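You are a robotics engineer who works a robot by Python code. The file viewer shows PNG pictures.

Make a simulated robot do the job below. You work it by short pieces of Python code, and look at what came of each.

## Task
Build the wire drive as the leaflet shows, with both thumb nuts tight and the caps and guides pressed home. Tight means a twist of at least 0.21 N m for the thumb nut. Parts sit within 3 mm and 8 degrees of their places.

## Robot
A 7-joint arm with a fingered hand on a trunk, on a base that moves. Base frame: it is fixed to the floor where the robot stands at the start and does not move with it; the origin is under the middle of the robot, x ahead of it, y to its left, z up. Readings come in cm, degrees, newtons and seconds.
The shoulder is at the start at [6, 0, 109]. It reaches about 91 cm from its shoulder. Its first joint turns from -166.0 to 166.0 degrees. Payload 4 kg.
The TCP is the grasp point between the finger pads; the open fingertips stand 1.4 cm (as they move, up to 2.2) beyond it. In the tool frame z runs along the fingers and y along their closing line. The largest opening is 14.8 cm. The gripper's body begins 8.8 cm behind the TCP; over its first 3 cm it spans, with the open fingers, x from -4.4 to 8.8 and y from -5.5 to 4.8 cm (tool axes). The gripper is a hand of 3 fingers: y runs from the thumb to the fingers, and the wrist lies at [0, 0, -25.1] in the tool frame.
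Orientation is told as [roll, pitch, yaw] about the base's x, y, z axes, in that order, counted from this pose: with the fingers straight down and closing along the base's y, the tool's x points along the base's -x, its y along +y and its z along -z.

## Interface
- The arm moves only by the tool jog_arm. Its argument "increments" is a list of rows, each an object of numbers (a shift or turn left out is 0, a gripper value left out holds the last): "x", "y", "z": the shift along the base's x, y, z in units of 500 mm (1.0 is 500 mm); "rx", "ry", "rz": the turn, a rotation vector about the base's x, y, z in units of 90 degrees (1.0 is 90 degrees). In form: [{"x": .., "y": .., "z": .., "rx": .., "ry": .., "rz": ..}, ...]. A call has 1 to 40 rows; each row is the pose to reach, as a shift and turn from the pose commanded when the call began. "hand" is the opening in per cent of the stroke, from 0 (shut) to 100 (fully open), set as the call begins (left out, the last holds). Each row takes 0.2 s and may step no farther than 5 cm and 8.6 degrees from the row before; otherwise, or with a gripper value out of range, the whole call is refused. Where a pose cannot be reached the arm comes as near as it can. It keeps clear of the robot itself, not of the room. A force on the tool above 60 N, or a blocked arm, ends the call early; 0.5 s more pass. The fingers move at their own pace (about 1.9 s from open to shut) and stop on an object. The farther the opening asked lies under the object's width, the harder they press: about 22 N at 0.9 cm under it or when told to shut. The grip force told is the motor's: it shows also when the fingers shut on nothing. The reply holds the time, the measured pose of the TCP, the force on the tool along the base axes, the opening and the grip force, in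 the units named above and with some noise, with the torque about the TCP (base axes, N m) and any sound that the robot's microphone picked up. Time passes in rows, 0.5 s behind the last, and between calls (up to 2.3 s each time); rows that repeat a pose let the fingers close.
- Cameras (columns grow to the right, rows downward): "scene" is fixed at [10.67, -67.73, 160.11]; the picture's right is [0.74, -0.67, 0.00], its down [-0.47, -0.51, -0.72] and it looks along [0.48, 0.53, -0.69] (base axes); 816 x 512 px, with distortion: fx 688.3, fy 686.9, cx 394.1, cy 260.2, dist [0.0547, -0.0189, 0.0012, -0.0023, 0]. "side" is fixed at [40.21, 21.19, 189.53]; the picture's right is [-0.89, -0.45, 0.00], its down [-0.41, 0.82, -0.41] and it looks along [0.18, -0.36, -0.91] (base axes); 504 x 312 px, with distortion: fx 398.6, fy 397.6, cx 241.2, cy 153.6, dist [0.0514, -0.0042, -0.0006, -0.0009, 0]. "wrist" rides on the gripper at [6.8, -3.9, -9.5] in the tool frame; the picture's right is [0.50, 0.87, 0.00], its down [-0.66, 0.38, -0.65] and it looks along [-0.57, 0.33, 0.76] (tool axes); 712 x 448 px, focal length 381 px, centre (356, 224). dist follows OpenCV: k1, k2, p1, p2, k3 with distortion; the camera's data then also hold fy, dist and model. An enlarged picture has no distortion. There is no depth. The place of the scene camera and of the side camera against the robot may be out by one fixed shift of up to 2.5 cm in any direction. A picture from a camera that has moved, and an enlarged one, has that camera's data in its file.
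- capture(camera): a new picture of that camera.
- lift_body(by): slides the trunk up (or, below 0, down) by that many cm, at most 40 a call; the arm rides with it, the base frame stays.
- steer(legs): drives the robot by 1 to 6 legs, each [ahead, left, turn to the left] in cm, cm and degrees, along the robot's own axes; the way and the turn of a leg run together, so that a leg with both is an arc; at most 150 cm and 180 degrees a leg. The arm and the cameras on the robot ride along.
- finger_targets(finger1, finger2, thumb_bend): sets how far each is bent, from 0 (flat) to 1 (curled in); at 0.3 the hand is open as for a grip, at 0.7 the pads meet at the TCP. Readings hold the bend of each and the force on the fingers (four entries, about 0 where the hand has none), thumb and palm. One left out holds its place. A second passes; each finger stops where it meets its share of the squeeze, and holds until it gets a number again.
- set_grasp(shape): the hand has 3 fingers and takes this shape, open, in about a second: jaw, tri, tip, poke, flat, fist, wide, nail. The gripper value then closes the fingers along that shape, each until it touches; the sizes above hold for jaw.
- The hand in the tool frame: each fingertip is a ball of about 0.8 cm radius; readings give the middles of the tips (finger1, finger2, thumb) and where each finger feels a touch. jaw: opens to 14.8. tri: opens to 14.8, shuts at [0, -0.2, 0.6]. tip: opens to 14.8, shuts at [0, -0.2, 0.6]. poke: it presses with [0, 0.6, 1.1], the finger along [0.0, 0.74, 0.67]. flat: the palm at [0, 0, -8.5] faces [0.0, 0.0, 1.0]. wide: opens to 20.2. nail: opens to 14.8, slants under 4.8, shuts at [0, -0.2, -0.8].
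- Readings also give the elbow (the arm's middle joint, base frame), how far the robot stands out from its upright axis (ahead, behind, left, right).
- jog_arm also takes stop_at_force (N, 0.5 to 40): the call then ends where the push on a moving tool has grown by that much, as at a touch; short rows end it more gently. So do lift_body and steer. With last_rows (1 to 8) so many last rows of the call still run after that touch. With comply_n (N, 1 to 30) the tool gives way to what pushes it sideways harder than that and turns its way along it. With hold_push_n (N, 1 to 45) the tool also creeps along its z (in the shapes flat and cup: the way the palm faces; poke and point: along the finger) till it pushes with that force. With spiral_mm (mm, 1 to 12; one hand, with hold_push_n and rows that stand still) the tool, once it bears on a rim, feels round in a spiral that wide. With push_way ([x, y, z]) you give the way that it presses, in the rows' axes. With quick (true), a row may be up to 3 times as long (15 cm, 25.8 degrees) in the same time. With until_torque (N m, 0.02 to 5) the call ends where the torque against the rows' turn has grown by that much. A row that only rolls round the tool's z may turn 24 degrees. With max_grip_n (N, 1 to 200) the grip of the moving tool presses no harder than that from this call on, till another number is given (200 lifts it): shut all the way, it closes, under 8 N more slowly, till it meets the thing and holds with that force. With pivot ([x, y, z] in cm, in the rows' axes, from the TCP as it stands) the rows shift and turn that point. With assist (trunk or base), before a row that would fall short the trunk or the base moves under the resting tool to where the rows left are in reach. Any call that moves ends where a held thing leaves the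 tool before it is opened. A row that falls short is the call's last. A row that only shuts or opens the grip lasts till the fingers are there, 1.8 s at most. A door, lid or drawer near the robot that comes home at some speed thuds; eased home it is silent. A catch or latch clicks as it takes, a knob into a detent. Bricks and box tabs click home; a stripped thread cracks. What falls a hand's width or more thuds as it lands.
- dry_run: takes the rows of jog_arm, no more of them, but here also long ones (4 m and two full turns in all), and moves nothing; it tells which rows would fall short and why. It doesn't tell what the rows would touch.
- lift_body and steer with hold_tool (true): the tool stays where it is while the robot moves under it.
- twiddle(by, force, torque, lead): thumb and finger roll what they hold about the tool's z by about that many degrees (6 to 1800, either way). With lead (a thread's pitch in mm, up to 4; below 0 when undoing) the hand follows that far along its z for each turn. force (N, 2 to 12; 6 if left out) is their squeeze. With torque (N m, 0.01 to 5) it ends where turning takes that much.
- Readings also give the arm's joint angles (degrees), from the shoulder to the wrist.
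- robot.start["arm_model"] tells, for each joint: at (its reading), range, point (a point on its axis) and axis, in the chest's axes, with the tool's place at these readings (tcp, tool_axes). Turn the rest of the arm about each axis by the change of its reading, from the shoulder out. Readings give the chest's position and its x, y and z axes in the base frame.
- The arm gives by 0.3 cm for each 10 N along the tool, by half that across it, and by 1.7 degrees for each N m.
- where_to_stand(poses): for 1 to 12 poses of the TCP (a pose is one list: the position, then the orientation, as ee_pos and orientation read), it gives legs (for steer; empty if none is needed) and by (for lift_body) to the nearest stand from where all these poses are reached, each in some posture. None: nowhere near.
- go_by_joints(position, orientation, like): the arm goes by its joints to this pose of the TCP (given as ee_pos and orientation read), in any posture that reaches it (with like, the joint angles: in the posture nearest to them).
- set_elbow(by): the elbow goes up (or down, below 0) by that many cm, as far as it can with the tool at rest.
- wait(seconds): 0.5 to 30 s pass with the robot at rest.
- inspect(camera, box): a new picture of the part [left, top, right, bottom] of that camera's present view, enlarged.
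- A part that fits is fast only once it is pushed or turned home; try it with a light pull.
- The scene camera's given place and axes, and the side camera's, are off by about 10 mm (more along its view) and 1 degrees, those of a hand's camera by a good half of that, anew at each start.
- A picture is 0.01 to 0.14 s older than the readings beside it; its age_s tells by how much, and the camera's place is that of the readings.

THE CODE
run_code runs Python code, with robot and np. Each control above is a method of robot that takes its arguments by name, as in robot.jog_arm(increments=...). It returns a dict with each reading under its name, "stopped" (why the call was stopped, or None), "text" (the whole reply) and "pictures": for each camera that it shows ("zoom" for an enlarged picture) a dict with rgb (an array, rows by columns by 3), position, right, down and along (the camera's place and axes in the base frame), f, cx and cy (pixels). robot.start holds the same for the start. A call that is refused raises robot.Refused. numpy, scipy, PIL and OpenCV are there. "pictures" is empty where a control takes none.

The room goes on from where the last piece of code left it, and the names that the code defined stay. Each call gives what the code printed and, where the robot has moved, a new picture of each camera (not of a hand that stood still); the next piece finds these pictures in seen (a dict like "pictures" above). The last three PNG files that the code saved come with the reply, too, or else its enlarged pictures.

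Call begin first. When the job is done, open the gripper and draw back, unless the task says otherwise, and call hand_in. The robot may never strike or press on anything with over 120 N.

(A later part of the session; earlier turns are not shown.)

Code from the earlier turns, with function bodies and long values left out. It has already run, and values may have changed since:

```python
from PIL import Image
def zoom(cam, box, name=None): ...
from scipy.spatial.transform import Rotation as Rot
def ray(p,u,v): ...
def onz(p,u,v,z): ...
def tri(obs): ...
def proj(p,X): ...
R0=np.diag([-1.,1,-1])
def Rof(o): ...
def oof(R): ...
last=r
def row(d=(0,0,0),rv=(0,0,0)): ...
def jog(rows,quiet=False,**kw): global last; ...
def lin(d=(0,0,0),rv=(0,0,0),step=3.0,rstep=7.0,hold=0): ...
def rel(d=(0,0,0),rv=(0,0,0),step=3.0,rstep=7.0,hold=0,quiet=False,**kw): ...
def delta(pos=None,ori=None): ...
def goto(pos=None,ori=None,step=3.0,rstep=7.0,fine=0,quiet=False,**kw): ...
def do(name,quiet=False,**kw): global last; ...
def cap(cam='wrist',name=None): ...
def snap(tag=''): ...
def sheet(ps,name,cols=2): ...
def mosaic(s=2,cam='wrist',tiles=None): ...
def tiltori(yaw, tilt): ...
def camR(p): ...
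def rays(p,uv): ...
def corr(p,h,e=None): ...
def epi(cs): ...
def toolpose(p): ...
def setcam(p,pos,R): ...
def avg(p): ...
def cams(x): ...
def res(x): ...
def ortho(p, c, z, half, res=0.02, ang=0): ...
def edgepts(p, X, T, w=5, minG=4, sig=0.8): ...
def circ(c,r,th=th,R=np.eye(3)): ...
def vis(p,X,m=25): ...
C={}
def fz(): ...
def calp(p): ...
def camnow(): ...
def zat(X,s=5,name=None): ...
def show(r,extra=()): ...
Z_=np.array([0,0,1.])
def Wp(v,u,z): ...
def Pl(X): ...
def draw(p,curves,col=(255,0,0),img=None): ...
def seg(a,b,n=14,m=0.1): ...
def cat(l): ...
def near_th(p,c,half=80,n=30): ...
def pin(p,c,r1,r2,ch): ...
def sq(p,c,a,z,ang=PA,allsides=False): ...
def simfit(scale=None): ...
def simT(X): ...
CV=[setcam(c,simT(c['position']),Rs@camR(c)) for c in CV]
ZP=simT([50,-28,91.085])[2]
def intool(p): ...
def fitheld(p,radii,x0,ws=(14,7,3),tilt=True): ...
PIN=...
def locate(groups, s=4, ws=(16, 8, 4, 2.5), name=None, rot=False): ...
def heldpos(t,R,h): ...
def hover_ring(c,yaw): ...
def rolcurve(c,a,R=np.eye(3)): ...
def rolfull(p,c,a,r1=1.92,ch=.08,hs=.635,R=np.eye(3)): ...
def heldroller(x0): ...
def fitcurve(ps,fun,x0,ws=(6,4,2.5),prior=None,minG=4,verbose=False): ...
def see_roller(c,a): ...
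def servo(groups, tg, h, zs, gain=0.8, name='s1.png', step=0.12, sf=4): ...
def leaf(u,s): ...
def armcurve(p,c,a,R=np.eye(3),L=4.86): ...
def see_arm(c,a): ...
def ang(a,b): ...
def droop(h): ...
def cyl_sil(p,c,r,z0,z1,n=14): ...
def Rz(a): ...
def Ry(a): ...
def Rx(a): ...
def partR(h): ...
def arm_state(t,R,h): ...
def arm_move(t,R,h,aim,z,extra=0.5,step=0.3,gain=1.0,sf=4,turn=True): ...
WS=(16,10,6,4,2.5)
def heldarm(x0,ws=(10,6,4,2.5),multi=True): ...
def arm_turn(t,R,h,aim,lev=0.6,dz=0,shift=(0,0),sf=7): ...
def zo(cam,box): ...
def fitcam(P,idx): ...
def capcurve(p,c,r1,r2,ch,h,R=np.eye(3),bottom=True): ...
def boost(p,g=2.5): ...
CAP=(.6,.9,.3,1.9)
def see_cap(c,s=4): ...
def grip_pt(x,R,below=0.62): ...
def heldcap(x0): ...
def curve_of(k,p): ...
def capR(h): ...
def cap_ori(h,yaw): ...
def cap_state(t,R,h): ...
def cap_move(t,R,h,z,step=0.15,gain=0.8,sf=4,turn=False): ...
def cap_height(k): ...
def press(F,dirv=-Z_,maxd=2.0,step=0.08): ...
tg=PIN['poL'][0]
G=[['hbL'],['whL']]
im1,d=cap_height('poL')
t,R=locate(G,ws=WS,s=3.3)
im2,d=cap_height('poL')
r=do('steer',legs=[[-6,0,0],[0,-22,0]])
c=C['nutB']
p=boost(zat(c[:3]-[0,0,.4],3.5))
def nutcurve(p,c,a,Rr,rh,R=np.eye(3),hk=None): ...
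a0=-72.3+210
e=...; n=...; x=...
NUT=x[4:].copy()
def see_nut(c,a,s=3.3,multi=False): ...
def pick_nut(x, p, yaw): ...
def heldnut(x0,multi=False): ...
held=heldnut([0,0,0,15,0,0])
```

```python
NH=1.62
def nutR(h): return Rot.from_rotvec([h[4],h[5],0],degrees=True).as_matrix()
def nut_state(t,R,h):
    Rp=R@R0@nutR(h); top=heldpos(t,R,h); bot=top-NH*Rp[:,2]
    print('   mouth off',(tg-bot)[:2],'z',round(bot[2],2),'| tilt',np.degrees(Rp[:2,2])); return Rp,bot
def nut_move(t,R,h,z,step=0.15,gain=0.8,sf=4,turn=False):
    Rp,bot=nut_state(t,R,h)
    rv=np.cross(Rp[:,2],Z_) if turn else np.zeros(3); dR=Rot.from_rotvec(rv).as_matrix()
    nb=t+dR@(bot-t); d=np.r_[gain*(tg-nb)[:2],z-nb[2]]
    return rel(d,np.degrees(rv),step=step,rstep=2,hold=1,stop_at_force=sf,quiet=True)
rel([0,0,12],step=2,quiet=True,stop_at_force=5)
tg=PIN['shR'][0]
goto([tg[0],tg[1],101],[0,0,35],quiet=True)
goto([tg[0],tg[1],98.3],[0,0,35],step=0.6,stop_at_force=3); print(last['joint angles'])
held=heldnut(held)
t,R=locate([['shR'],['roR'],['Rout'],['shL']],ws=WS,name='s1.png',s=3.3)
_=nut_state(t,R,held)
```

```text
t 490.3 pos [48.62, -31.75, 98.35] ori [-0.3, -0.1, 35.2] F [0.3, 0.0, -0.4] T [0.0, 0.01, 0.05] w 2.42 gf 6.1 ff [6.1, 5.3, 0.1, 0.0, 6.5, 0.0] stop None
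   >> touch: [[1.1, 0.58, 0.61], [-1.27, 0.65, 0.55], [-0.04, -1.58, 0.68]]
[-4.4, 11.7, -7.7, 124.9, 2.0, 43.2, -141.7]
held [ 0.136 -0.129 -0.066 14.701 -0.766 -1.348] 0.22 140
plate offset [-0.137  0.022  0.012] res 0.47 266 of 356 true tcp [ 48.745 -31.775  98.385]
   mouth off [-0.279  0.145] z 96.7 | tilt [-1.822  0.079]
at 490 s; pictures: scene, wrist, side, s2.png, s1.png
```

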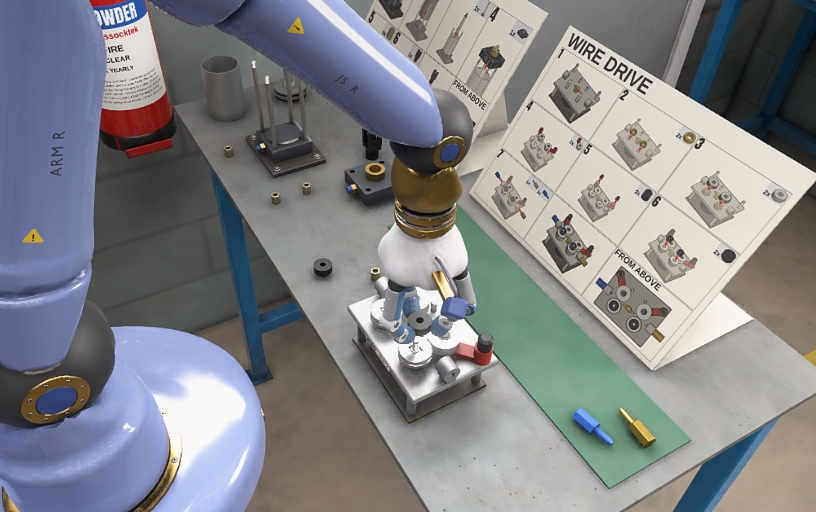

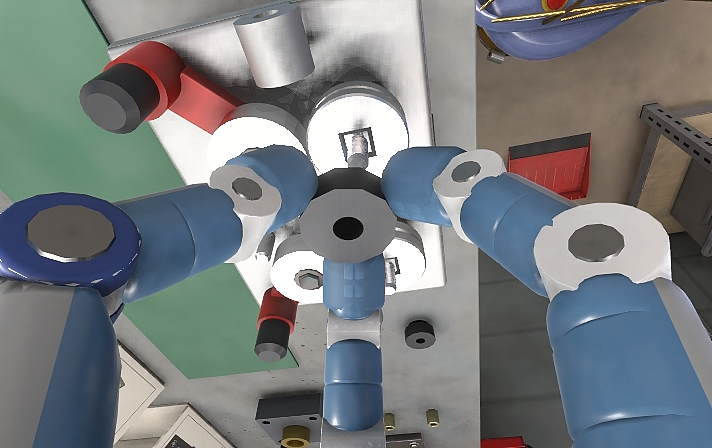

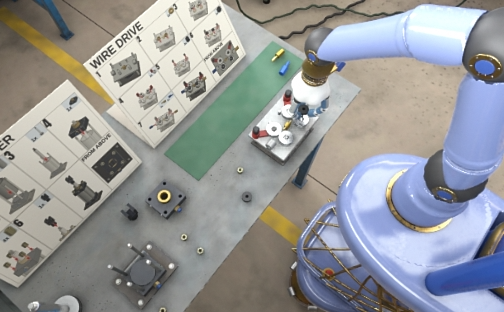

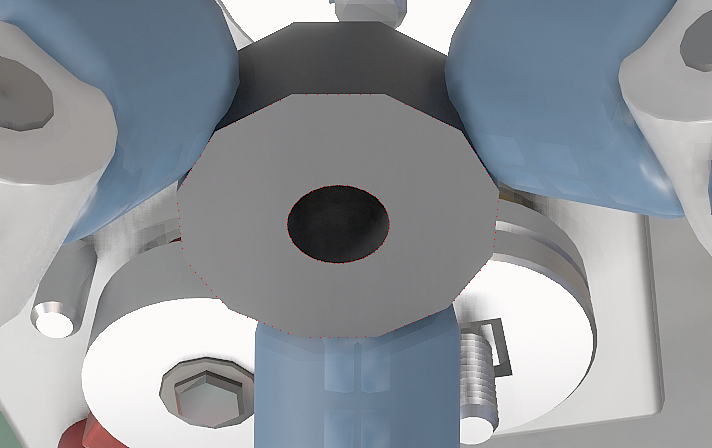

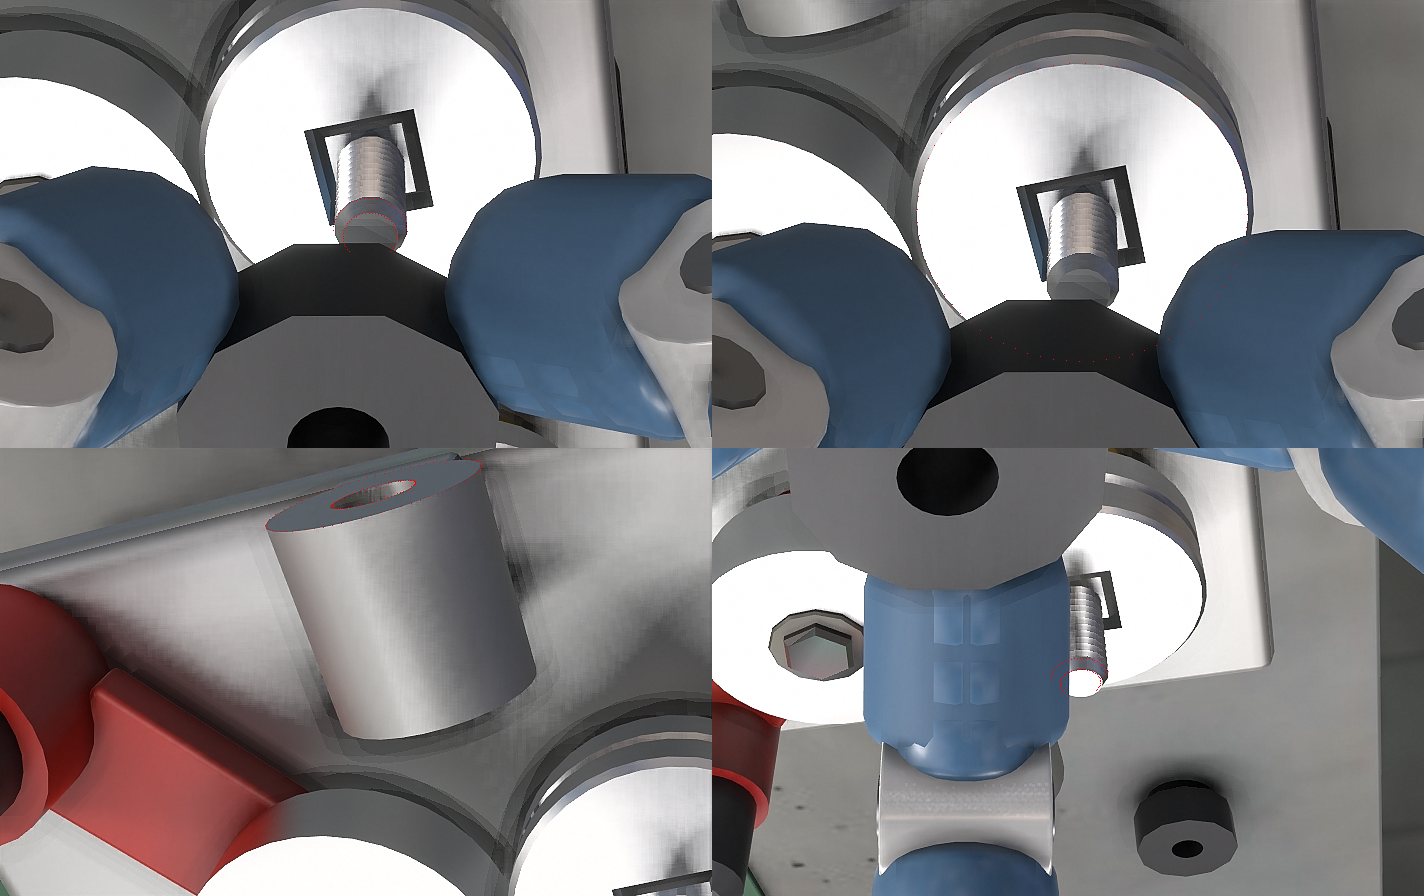

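```python
_cf4=curve_of
def curve_of(k,p):
    if k in('cpL','cpR'):
        c=PIN['po'+k[2]][0].copy(); c[2]=ZP+4.1; return capcurve(p,c,*CAP)
    if k in('rnL','rnR'):
        c=PIN['sh'+k[2]][0].copy(); c[2]=ZP+2.2; return circ(c,1.92,near_th(p,c,80,50))
    return _cf4(k,p)
G=[['rnR'],['Rout'],['cpR']]
nut_move(t,R,held,95.7,step=0.2)
t,R=locate(G,ws=WS,s=3.3); nut_move(t,R,held,95.3,step=0.1)
t,R=locate(G,ws=WS,s=3.3); nut_move(t,R,held,95.0,step=0.1,gain=0.6)
held=heldnut(held); t,R=locate(G,ws=WS,s=3.3); Rp,bot=nut_state(t,R,held); d=tg-bot
if np.linalg.norm(d[:2])<0.11:
    rel([.5*d[0],.5*d[1],-1.2],step=0.06,stop_at_force=3.5)
    held=heldnut(held); t,R=locate(G,ws=WS,s=3.3,name='s1.png'); _=nut_state(t,R,held)
```

```text
mouth off [-0.279  0.145] z 96.7 | tilt [-1.822  0.079]
plate offset [-0.056  0.019  0.064] res 0.31 239 of 314 true tcp [ 48.455 -31.494  97.368]
   mouth off [ 0.023 -0.143] z 95.68 | tilt [-1.423 -0.185]
plate offset [ 0.049 -0.006  0.03 ] res 0.3 231 of 314 true tcp [ 48.534 -31.784  96.979]
   mouth off [-0.059  0.144] z 95.29 | tilt [-1.508 -0.264]
held [ 0.133 -0.119 -0.06  14.343 -1.011 -1.343] 0.23 150
plate offset [-0.006  0.002  0.066] res 0.37 221 of 314 true tcp [ 48.475 -31.545  96.621]
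   mouth off [ 0.008 -0.096] z 94.94 | tilt [-1.522 -0.094]
t 498.8 pos [48.57, -31.7, 95.53] ori [0.2, 0.0, 35.2] F [0.0, 0.5, -0.8] T [0.01, -0.02, -0.02] w 2.42 gf 6.2 ff [6.5, 5.3, 0.0, 0.1, 6.2, 0.0] stop None
   >> touch: [[1.04, 0.57, 0.55], [-1.16, 0.72, 0.59], [0.02, -1.54, 0.42]]
held [ 0.168 -0.119 -0.06  14.253 -0.785 -0.467] 0.02 155
plate offset [ 0.005 -0.055  0.082] res 0.46 216 of 314 true tcp [ 48.51  -31.623  95.504]
   mouth off [-0.033 -0.029] z 93.82 | tilt [-0.687  0.252]
at 499 s; pictures: scene, wrist, side, s2.png, s1.png
```

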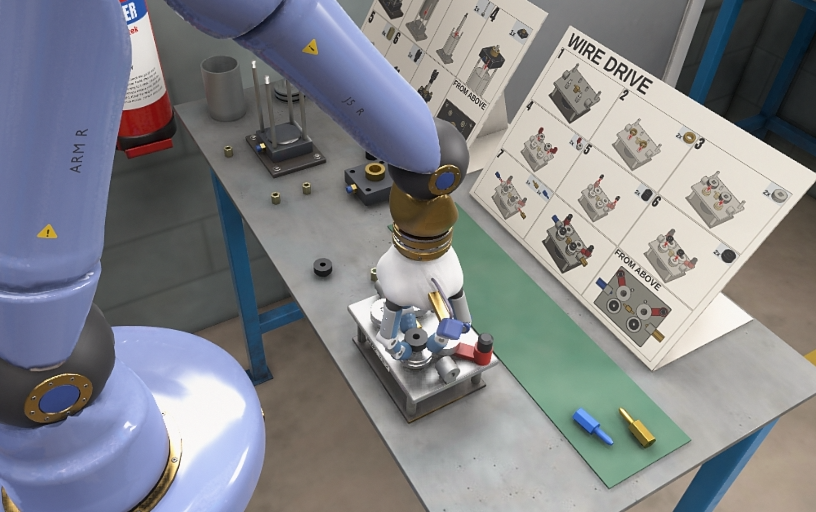

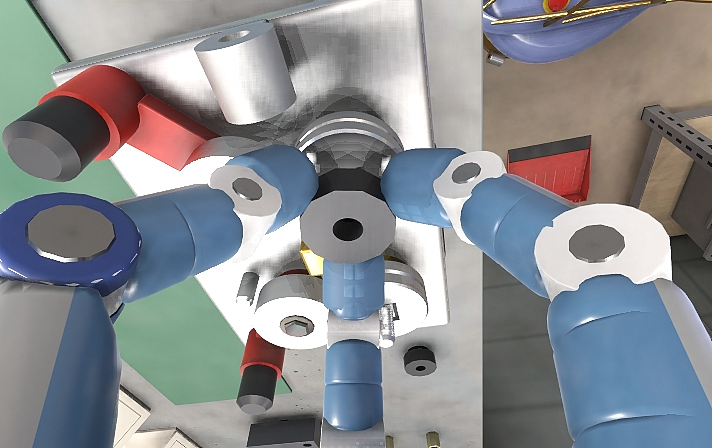

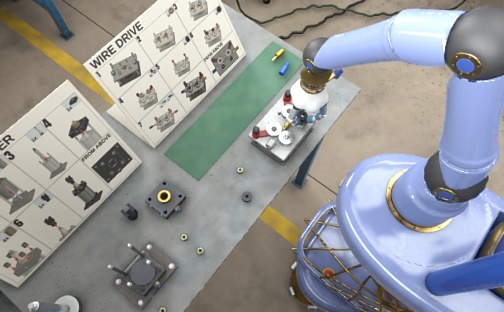

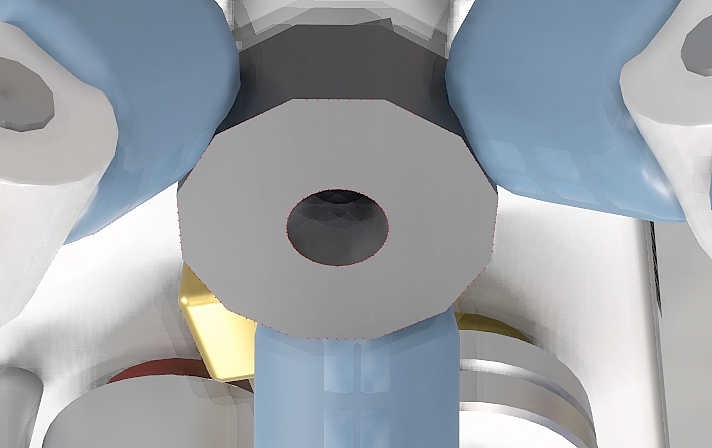

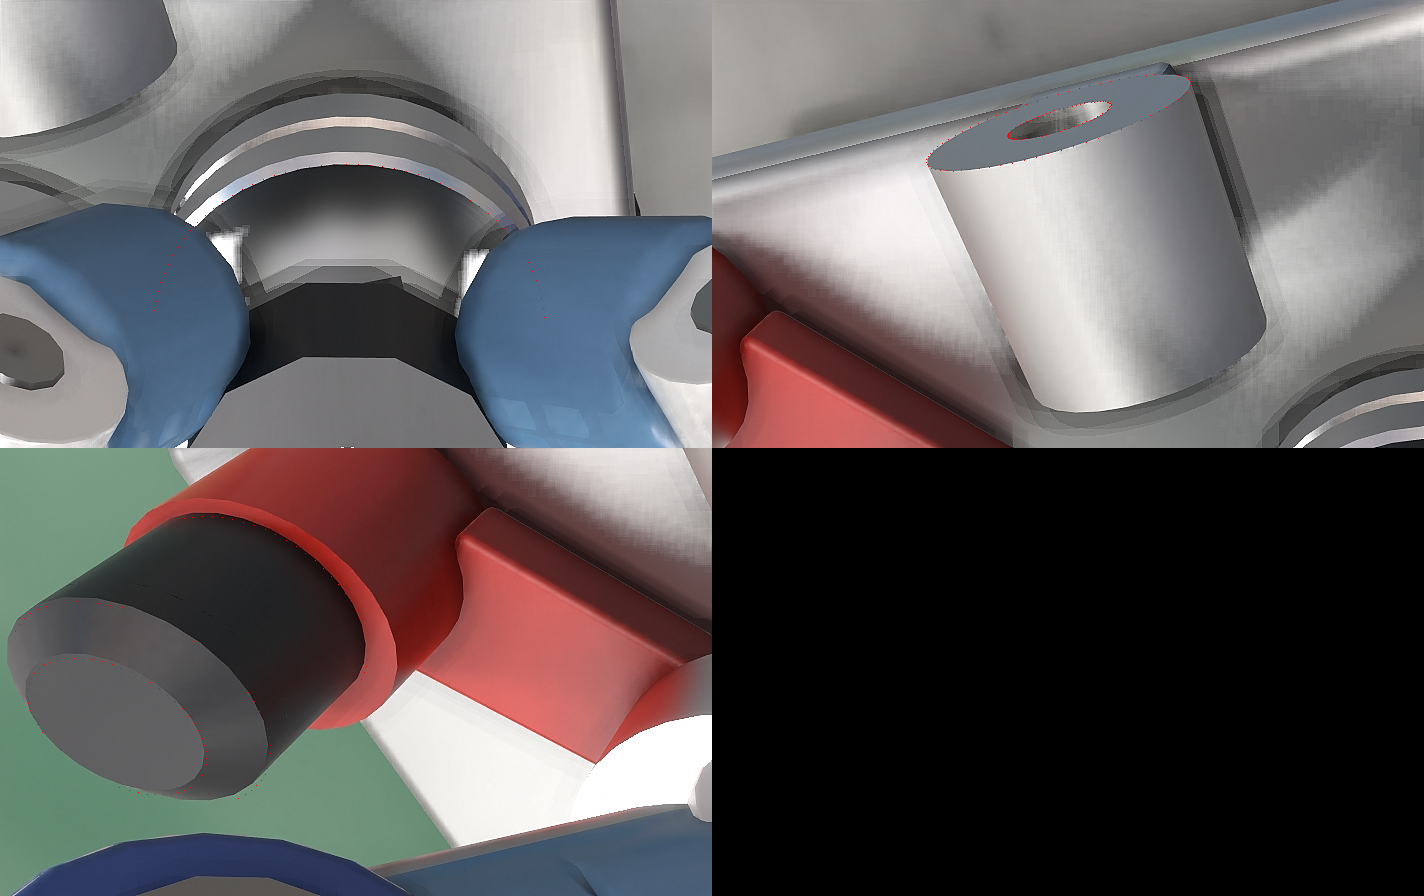

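```python
r=rel([0,0,-0.8],step=0.04,stop_at_force=3.5)
held=heldnut(held); t,R=locate(G,ws=WS,s=3.3); _=nut_state(t,R,held); print(r['text'])
```

```text
t 500.4 pos [48.44, -31.58, 95.4] ori [0.1, 0.2, 35.1] F [0.2, 0.3, 2.5] T [0.02, 0.02, 0.0] w 2.42 gf 8.0 ff [7.2, 6.3, 0.0, 0.0, 6.9, 0.0] stop stopped in row 5: the force on the tool changed by as much as was asked; the commanded pose now lies on the row's line, as far along as the tool got
   >> touch: [[1.05, 0.54, 0.55], [-1.21, 0.75, 0.58], [-0.04, -1.49, 0.48]]
   >> stopped in row 5: the force on the tool changed by as much as was asked; the commanded pose now lies on the row's line, as far along as the tool got
held [ 0.142 -0.135 -0.031 14.125 -0.128 -0.061] 0.02 156
plate offset [-0.044  0.04   0.029] res 0.4 195 of 314 true tcp [ 48.524 -31.593  95.372]
   mouth off [-0.014 -0.039] z 93.72 | tilt [ 0.009 -0.039]
time: 500.4
ee_pos: [48.44, -31.58, 95.4]
orientation: [0.1, 0.2, 35.1]
ft_force: [0.2, 0.3, 2.5]
wrist_torque: [0.02, 0.02, 0.0]
grip_width: 2.42
grip_force: 8.0
shape: tip
bend: [0.65, 0.64, 0.63]
finger forces: [7.2, 6.3, 0.0, 0.0, 6.9, 0.0]
fingertips: [[1.48, 0.92, 0.54], [-1.7, 0.96, 0.53], [0.0, -2.09, 0.49]]
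touch: [[1.05, 0.54, 0.55], [-1.21, 0.75, 0.58], [-0.04, -1.49, 0.48]]
joint angles: [-6.8, 15.5, -10.3, 126.7, 4.5, 38.2, -143.9]
elbow: [27.03, -24.68, 143.66]
joints allow a turn about the tool's z of: [360.0, -90.0]
trunk travel left (down, up): [-55.8, 3.2]
robot x, y, heading: [8.5, -21.66, -11.8]
stands out: [46.5, 35.1, 32.6, 32.4]
chest position: [8.65, -21.51, 112.34]
chest axes: [[0.9783, -0.2073, 0.0], [0.2073, 0.9783, 0.0], [0.0, 0.0001, 1.0]]
stopped in row 5: the force on the tool changed by as much as was asked; the commanded pose now lies on the row's line, as far along as the tool got
at 500 s; pictures: scene, wrist, side, s2.png
```

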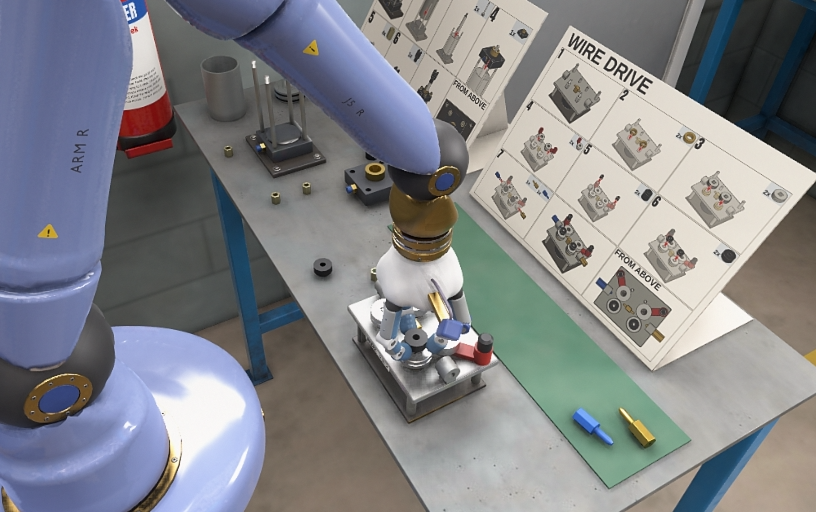

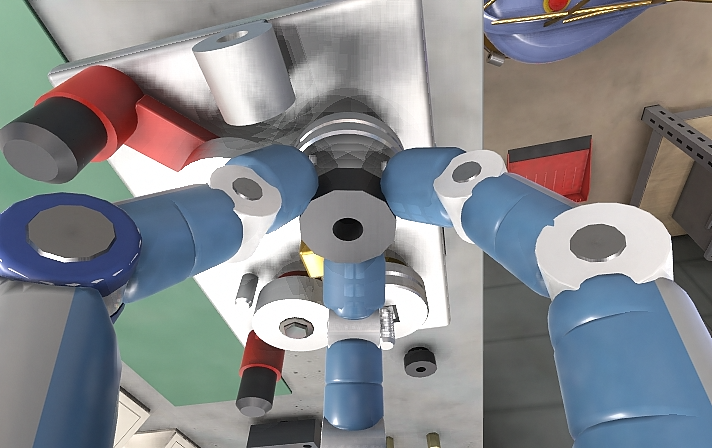

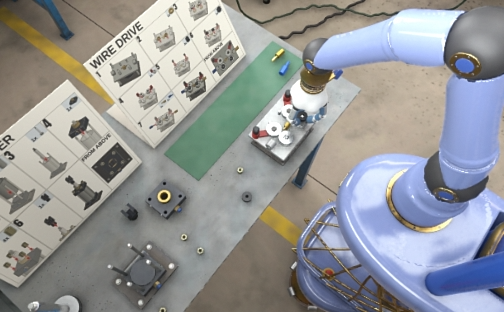

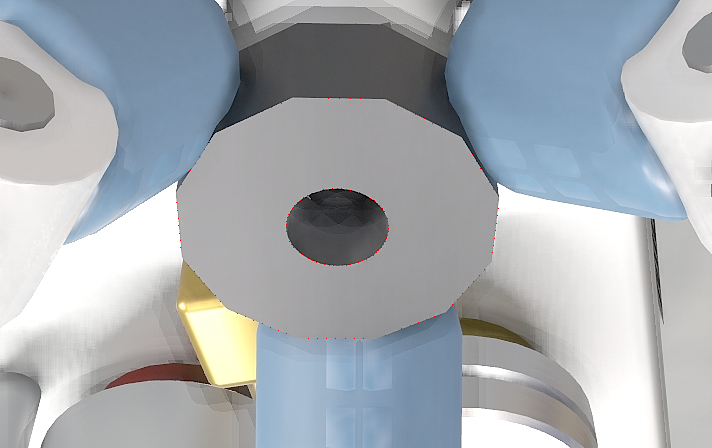

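```python
def screw(deg,h,tq=0.15,push=3,rstep=8,**kw):
    R=Rof(last['orientation']); pv=R@R0@np.r_[h[:2],0]
    n=int(np.ceil(abs(deg)/rstep))
    rows=[row((0,0,0),(0,0,-deg*(i+1)/n)) for i in range(n)]
    a=dict(pivot=[float(v) for v in pv],until_torque=tq,**kw)
    if push: a['hold_push_n']=push
    r=jog(rows,**a); print('   J7',r['joint angles'][6]); return r
r=screw(140,held); h1=heldnut(held)
r=screw(150,h1); h1=heldnut(h1)
```

```text
t 504.5 pos [48.9, -31.54, 95.3] ori [0.0, -0.2, -105.2] F [-1.3, -2.2, 3.1] T [0.0, 0.01, 0.04] w 2.53 gf 9.2 ff [7.6, 8.3, 0.1, 0.0, 8.9, 0.0] stop None
   >> touch: [[1.04, 0.57, 0.62], [-1.21, 0.7, 0.43], [-0.02, -1.49, 0.47]]
   J7 -14.3
held [ 0.203 -0.142  0.048 15.949  0.061  0.181] 0.13 154
t 508.8 pos [48.67, -31.84, 95.16] ori [-0.1, -0.3, 104.8] F [-1.9, 1.0, 3.8] T [0.02, 0.01, 0.03] w 2.48 gf 8.3 ff [8.1, 8.9, 0.0, 0.1, 7.9, 0.1] stop None
   >> touch: [[1.07, 0.59, 0.56], [-1.33, 0.73, 0.5], [0.0, -1.46, 0.45]]
   J7 112.1
held [ 0.222 -0.102  0.063 16.077  0.101  0.135] 0.05 154
at 509 s; pictures: scene, wrist, side, s2.png
```

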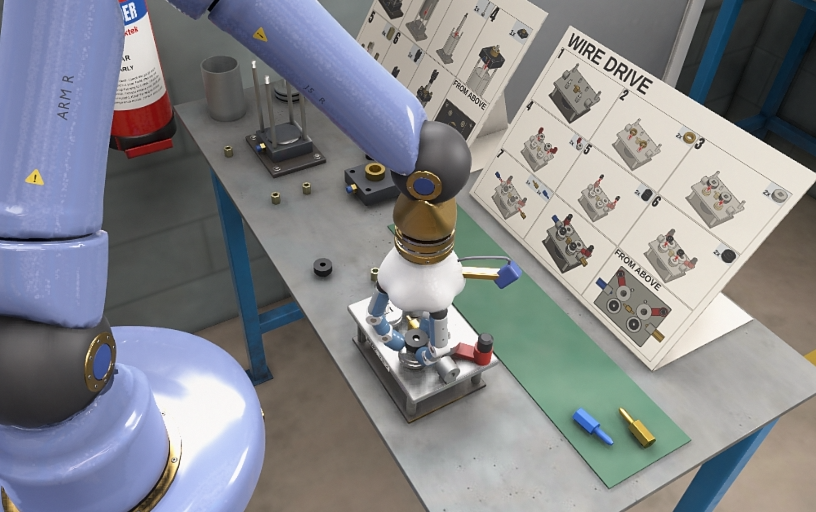

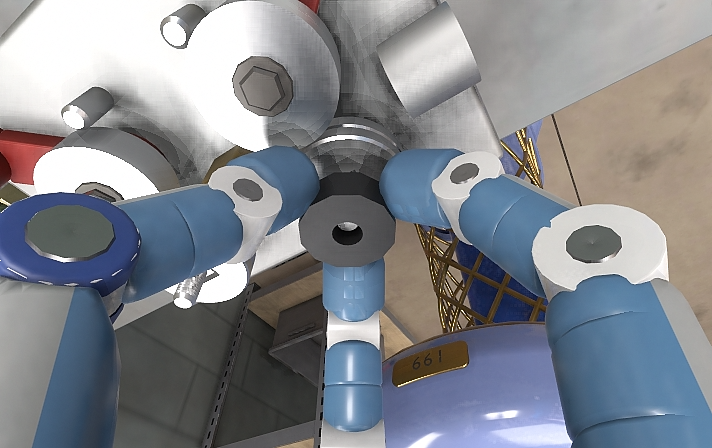

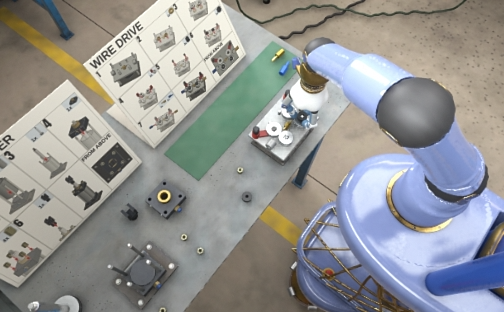

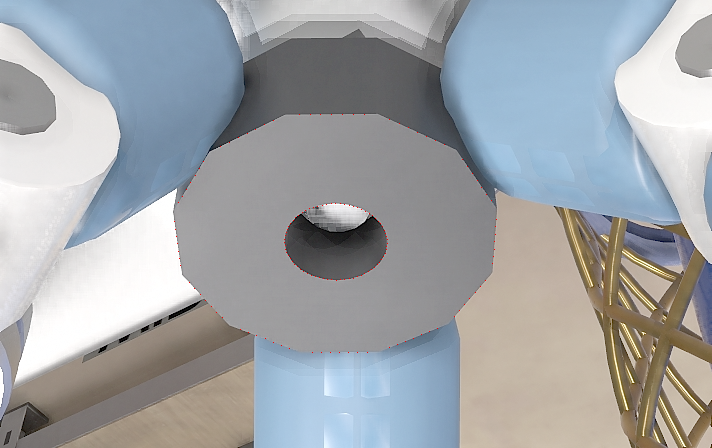

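```python
def regrip(yaw0=40,grip=12,ztop=95.2):
    rel(hold=4,hand=26,quiet=True)
    y=last['orientation'][2]; back=(yaw0-y)%360
    d=np.r_[tg[:2]-np.array(last['ee_pos'][:2]),0]
    rel([0,0,0.8],step=0.4,quiet=True)
    n=int(np.ceil(back/8.4))
    rows=[row(d*(i+1)/n,(0,0,back*(i+1)/n)) for i in range(n)]
    r=jog(rows,quiet=True); assert not r['stopped']
    x,p=see_nut(np.r_[tg[:2],ztop],0,multi=True); y=last['orientation'][2]
    yaw=y+((x[3]+15-(y+30))+15)%30-15
    d=x[:3]-p['t']; _,rv=delta(None,[0,0,yaw])
    rel(d+[0,0,0.4],rv,step=0.2,rstep=3,hold=1,stop_at_force=3,quiet=True)
    x,p=see_nut(x,x[3]); d=x[:3]-p['t']; print(d)
    rel(d*[.7,.7,1]+[0,0,0.0],step=0.1,hold=1,stop_at_force=3,quiet=True)
    r=rel(hold=6,hand=0,max_grip_n=grip)
    return heldnut([0,0,0,15,0,0]),x
h1,x=regrip(); print(last['joint angles'])
r=screw(290,h1,push=2); h1=heldnut(h1)
```

```text
nut [ 48.691 -31.554  95.333  30.952] 0.19 156 [ 48.566 -31.663  95.924]
nut [ 48.723 -31.653  95.333  31.06 ] 0.21 153 [ 48.791 -31.711  95.798]
[-0.069  0.058 -0.465]
t 524.8 pos [48.82, -31.57, 95.23] ori [0.0, 0.0, 45.9] F [-0.71, -0.09, 0.11] T [-0.03, -0.02, 0.0] w 2.34 gf 8.0 ff [8.3, 7.2, 0.1, 0.0, 6.9, 0.1] stop None
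   >> touch: [[1.14, 0.69, 0.67], [-1.19, 0.64, 0.48], [0.12, -1.4, 0.61]]
held [-0.039 -0.058  0.031 15.089 -0.012 -0.072] 0.03 156
[-1.1, 15.6, -3.9, 126.6, 1.7, 37.8, -151.9]
t 532.7 pos [48.62, -31.67, 95.15] ori [0.0, -0.1, 115.9] F [-2.2, -0.6, 2.8] T [-0.01, 0.03, 0.01] w 2.42 gf 11.9 ff [9.2, 8.4, 0.1, 0.1, 7.1, 0.0] stop None
   >> touch: [[1.15, 0.75, 0.56], [-1.09, 0.72, 0.52], [0.01, -1.39, 0.54]]
   J7 106.9
held [ 0.005 -0.01   0.126 17.239  0.013  0.082] 0.05 155
at 533 s; pictures: scene, wrist, side, s1.png, s2.png
```

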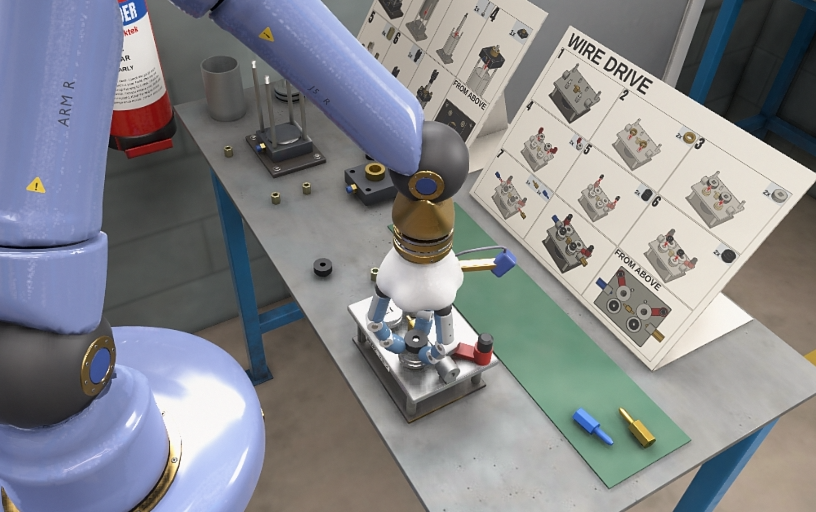

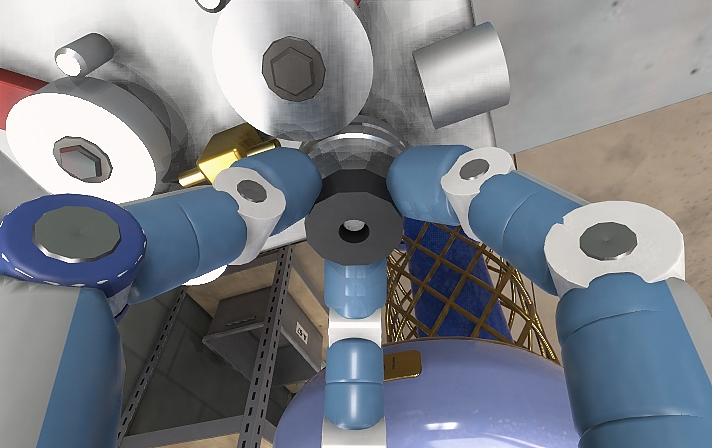

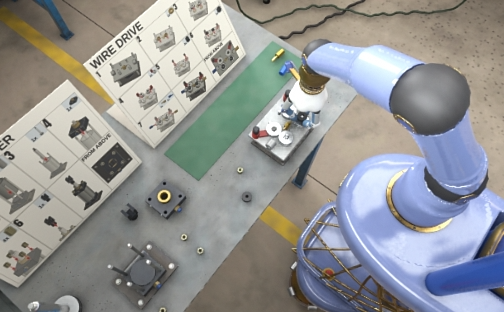

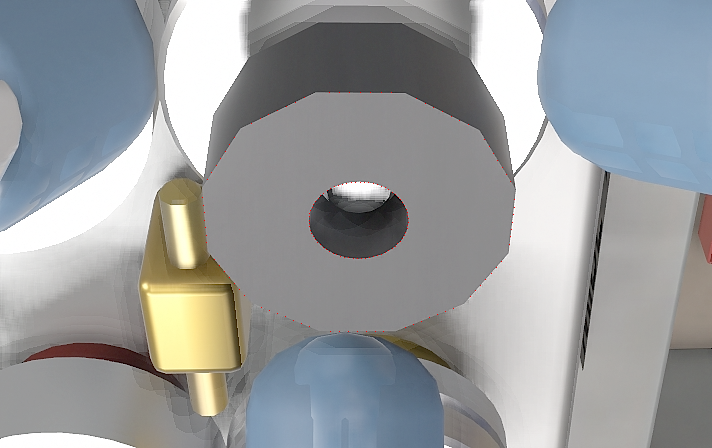

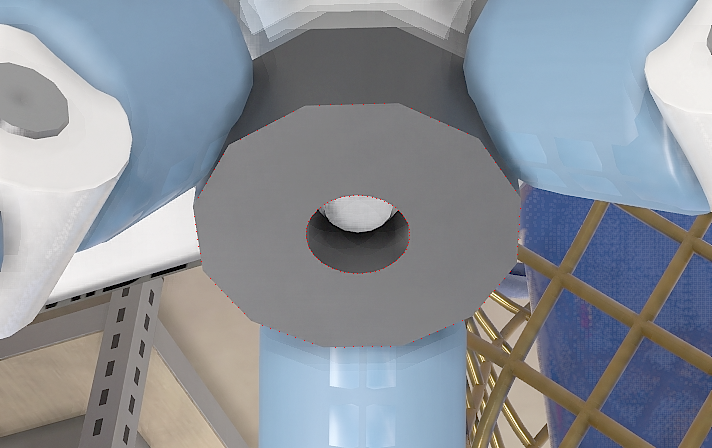

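```python
for i in range(3):
    h1,x=regrip(ztop=95.15-0.08*i,grip=14)
    t,R=locate(G,ws=WS,s=3.3); print('nut top',heldpos(t,R,h1)[2])
    r=screw(290,h1,push=2,tq=0.13,rstep=7.3); h1=heldnut(h1)
    if r['stopped']: break
```

```text
nut [ 48.663 -31.677  95.244  13.369] 0.13 152 [ 48.684 -31.695  95.87 ]
nut [ 48.663 -31.607  95.153  12.913] 0.21 152 [ 48.664 -31.656  95.463]
[-0.    0.05 -0.31]
t 547.1 pos [48.76, -31.59, 95.21] ori [0.1, -0.2, 28.1] F [-0.11, -0.33, 0.14] T [-0.01, -0.03, -0.02] w 2.2 gf 10.0 ff [9.7, 8.3, 0.0, 0.0, 10.0, 0.0] stop None
   >> touch: [[1.23, 0.73, 0.57], [-1.07, 0.66, 0.56], [-0.03, -1.32, 0.56]]
held [ 0.001 -0.004  0.048 14.919 -0.104  0.083] 0.04 155
plate offset [-0.003 -0.018  0.059] res 0.37 200 of 314 true tcp [ 48.712 -31.618  95.094]
nut top 95.14201533781299
t 555.6 pos [48.75, -31.66, 94.97] ori [-0.1, -0.1, 97.9] F [-0.2, -0.8, 0.2] T [0.0, 0.03, 0.02] w 2.26 gf 9.9 ff [13.6, 12.3, 0.0, 0.1, 12.9, 0.0] stop None
   >> touch: [[1.27, 0.7, 0.67], [-1.12, 0.64, 0.47], [0.04, -1.3, 0.36]]
   J7 125.0
held [ 0.017  0.028  0.125 16.865  0.136  0.043] 0.05 156
nut [ 48.674 -31.619  95.131  -5.294] 0.21 152 [ 48.68  -31.653  95.749]
nut [ 48.735 -31.631  95.092  -5.385] 0.2 150 [ 48.628 -31.553  95.568]
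[ 0.108 -0.078 -0.476]
t 570.8 pos [48.82, -31.66, 95.02] ori [0.0, 0.2, 39.5] F [0.2, -0.68, 0.17] T [-0.01, 0.0, 0.01] w 2.23 gf 10.0 ff [9.6, 9.0, 0.1, 0.0, 10.1, 0.1] stop None
   >> touch: [[1.18, 0.67, 0.59], [-1.11, 0.7, 0.64], [-0.03, -1.23, 0.58]]
held [-0.023  0.022  0.115 15.217  0.106 -0.119] 0.04 154
plate offset [-0.028  0.02   0.075] res 0.41 186 of 314 true tcp [ 48.74  -31.627  94.94 ]
nut top 95.05472819502594
t 579.3 pos [48.84, -31.6, 94.8] ori [0.0, 0.0, 109.4] F [-0.4, -0.1, 0.9] T [-0.04, -0.02, 0.05] w 2.24 gf 11.7 ff [13.2, 10.1, 0.0, 0.1, 10.8, 0.0] stop None
   >> touch: [[1.35, 0.75, 0.81], [-1.28, 0.6, 0.46], [0.01, -1.29, 0.55]]
   J7 117.7
held [ 0.031  0.049  0.121 15.805 -0.044 -0.025] 0.19 151
nut [ 48.748 -31.648  95.001   5.167] 0.17 149 [ 48.499 -31.695  95.617]
nut [ 48.74  -31.627  94.967   5.412] 0.2 151 [ 48.788 -31.59   95.406]
[-0.048 -0.037 -0.439]
t 595.3 pos [48.85, -31.65, 94.88] ori [0.0, -0.1, 49.7] F [0.55, -0.34, 0.22] T [-0.02, -0.04, -0.01] w 2.23 gf 14.1 ff [11.9, 11.8, 0.0, 0.0, 13.3, 0.0] stop None
   >> touch: [[1.3, 0.68, 0.6], [-1.24, 0.65, 0.49], [-0.03, -1.3, 0.54]]
held [-0.038  0.093  0.102 15.655 -0.083  0.166] 0.18 153
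plate offset [-0.061 -0.037  0.038] res 0.35 176 of 314 true tcp [ 48.807 -31.647  94.832]
nut top 94.93361927715543
t 603.7 pos [48.76, -31.64, 94.82] ori [0.2, 0.0, 120.3] F [1.6, 0.1, 2.2] T [-0.03, 0.09, 0.11] w 2.33 gf 14.5 ff [14.8, 15.8, 0.0, 0.1, 14.6, 0.0] stop None
   >> touch: [[1.3, 0.7, 0.72], [-1.28, 0.68, 0.83], [0.07, -1.34, 0.46]]
   J7 110.6
held [-0.03   0.097  0.042 18.612 -0.176 -0.052] 0.19 153
at 604 s; pictures: scene, wrist, side, s1.png, s2.png
```

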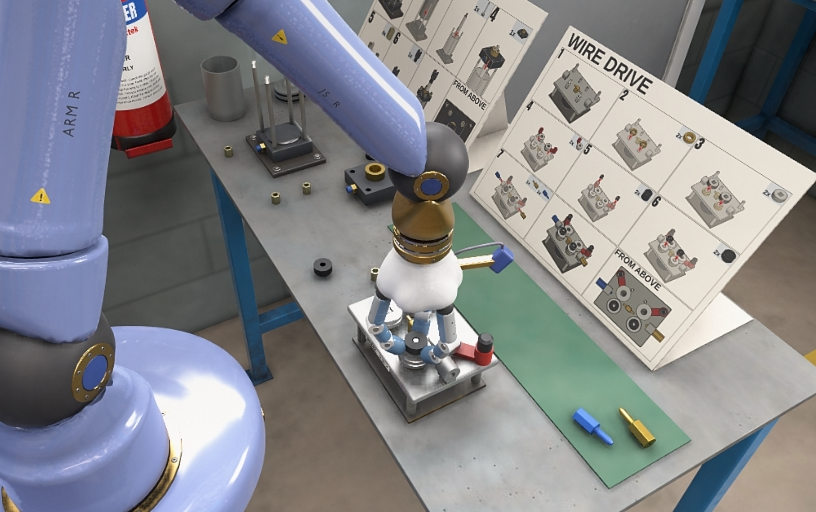

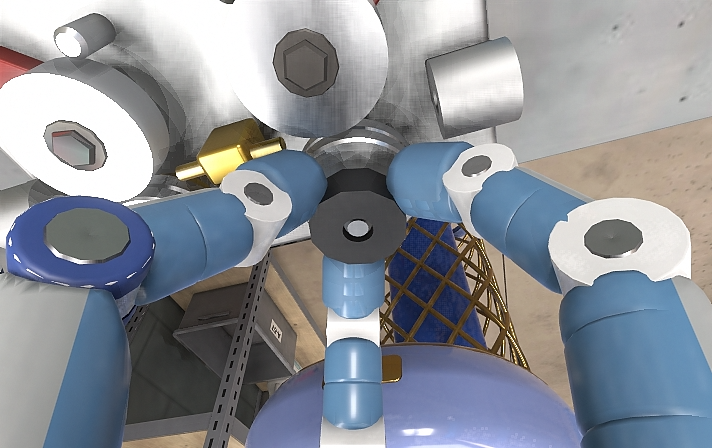

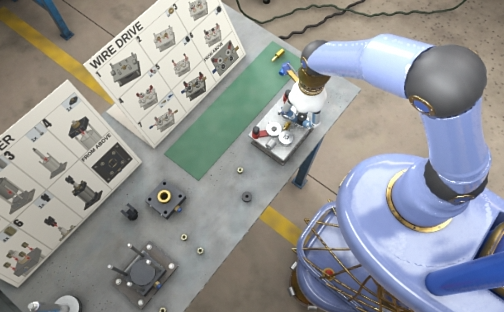

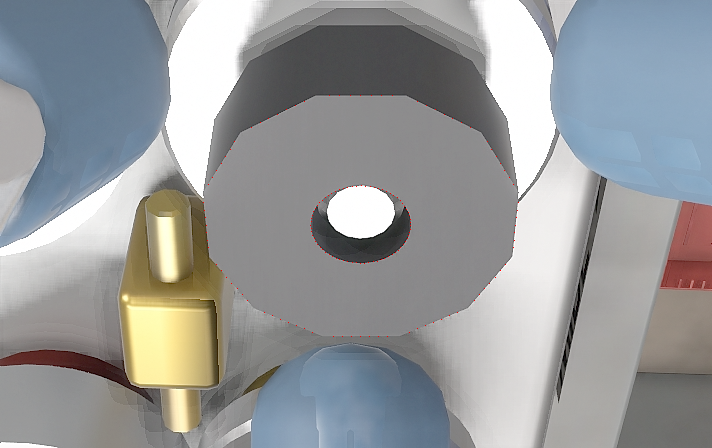

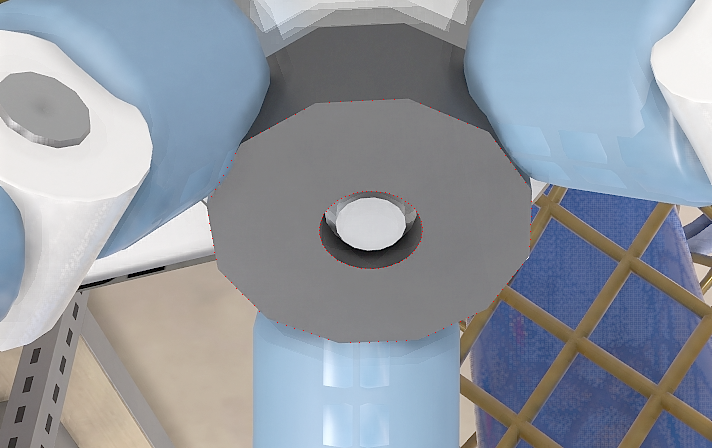

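```python
def tq(n=4):
    T=[do('wait',seconds=0.5,quiet=True)['wrist_torque'][2] for i in range(n)]
    for l in last['text'].split('\n'):
        if l.startswith('heard'): print(l)
    return round(float(np.mean(T)),3)
rel(hold=3,hand=0,max_grip_n=20)
print('T',tq())
def nutang(h): return last['orientation'][2]+h[3]
def tighten(h,goal=0.28,n=10,stepd=4):
    for i in range(n):
        if last['joint angles'][6]>166: print('J7 end'); break
        r=screw(stepd,h,tq=0.3,push=0,rstep=1.5); T0=r['wrist_torque'][2]
        h=heldnut(h); T=tq(2); print('   T',T0,T,'nut angle',round(nutang(h),1))
        if (T0+2*T)/3>=goal: break
    return h
h1=tighten(h1,n=5)
```

```text
t 604.5 pos [48.78, -31.65, 94.8] ori [0.3, 0.1, 120.0] F [0.16, -0.38, 0.37] T [-0.02, 0.06, 0.14] w 2.3 gf 20.2 ff [18.1, 19.5, 0.0, 0.0, 19.3, 0.1] stop None
   >> touch: [[1.34, 0.73, 0.6], [-1.2, 0.55, 0.66], [0.0, -1.29, 0.56]]
T 0.133
t 607.7 pos [48.78, -31.64, 94.8] ori [0.2, 0.1, 116.2] F [0.3, -1.1, 0.9] T [-0.04, 0.07, 0.13] w 2.31 gf 20.0 ff [19.8, 20.1, 0.1, 0.1, 19.8, 0.0] stop None
   >> touch: [[1.3, 0.73, 0.6], [-1.21, 0.6, 0.66], [-0.02, -1.3, 0.52]]
   J7 113.9
held [-0.032  0.109  0.054 17.843 -0.21  -0.195] 0.15 154
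   T 0.13 0.125 nut angle 134.1
t 609.6 pos [48.78, -31.65, 94.8] ori [0.2, 0.0, 112.3] F [1.8, -1.5, 0.6] T [-0.06, 0.08, 0.13] w 2.33 gf 20.2 ff [20.1, 20.6, 0.0, 0.0, 20.4, 0.0] stop None
   >> touch: [[1.31, 0.85, 0.64], [-1.3, 0.62, 0.72], [0.0, -1.29, 0.47]]
   J7 117.2
held [-0.036  0.101  0.06  17.574  0.056  0.029] 0.19 150
   T 0.13 0.13 nut angle 129.9
t 611.5 pos [48.79, -31.65, 94.8] ori [-0.1, 0.1, 108.3] F [1.8, -2.0, 2.1] T [-0.01, 0.06, 0.16] w 2.34 gf 19.8 ff [21.3, 21.8, 0.1, 0.0, 21.0, 0.0] stop None
   >> touch: [[1.32, 0.83, 0.7], [-1.2, 0.73, 0.74], [-0.05, -1.27, 0.52]]
   J7 120.3
held [-0.034  0.105  0.061 17.963  0.032 -0.078] 0.13 148
   T 0.16 0.16 nut angle 126.2
t 613.2 pos [48.79, -31.65, 94.8] ori [0.2, 0.2, 104.3] F [2.4, -3.4, 0.0] T [-0.04, 0.03, 0.15] w 2.34 gf 20.3 ff [19.7, 20.9, 0.1, 0.1, 21.0, 0.0] stop None
   >> touch: [[1.34, 0.81, 0.6], [-1.22, 0.55, 0.62], [-0.03, -1.26, 0.45]]
   J7 124.0
held [-0.039  0.106  0.052 18.026 -0.243 -0.293] 0.14 153
   T 0.15 0.175 nut angle 122.3
t 615.5 pos [48.77, -31.51, 94.92] ori [0.4, 0.0, 100.2] F [0.4, 0.2, 0.1] T [-0.02, 0.06, 0.13] w 2.34 gf 19.8 ff [19.7, 22.4, 0.0, 0.0, 20.0, 0.0] stop None
   >> touch: [[1.31, 0.66, 0.59], [-1.25, 0.66, 0.68], [0.01, -1.15, 0.57]]
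   J7 127.1
held [-0.024  0.128  0.048 18.699 -0.308  0.039] 0.12 150
   T 0.13 0.18 nut angle 118.9
at 617 s; pictures: scene, wrist, side, s2.png
```

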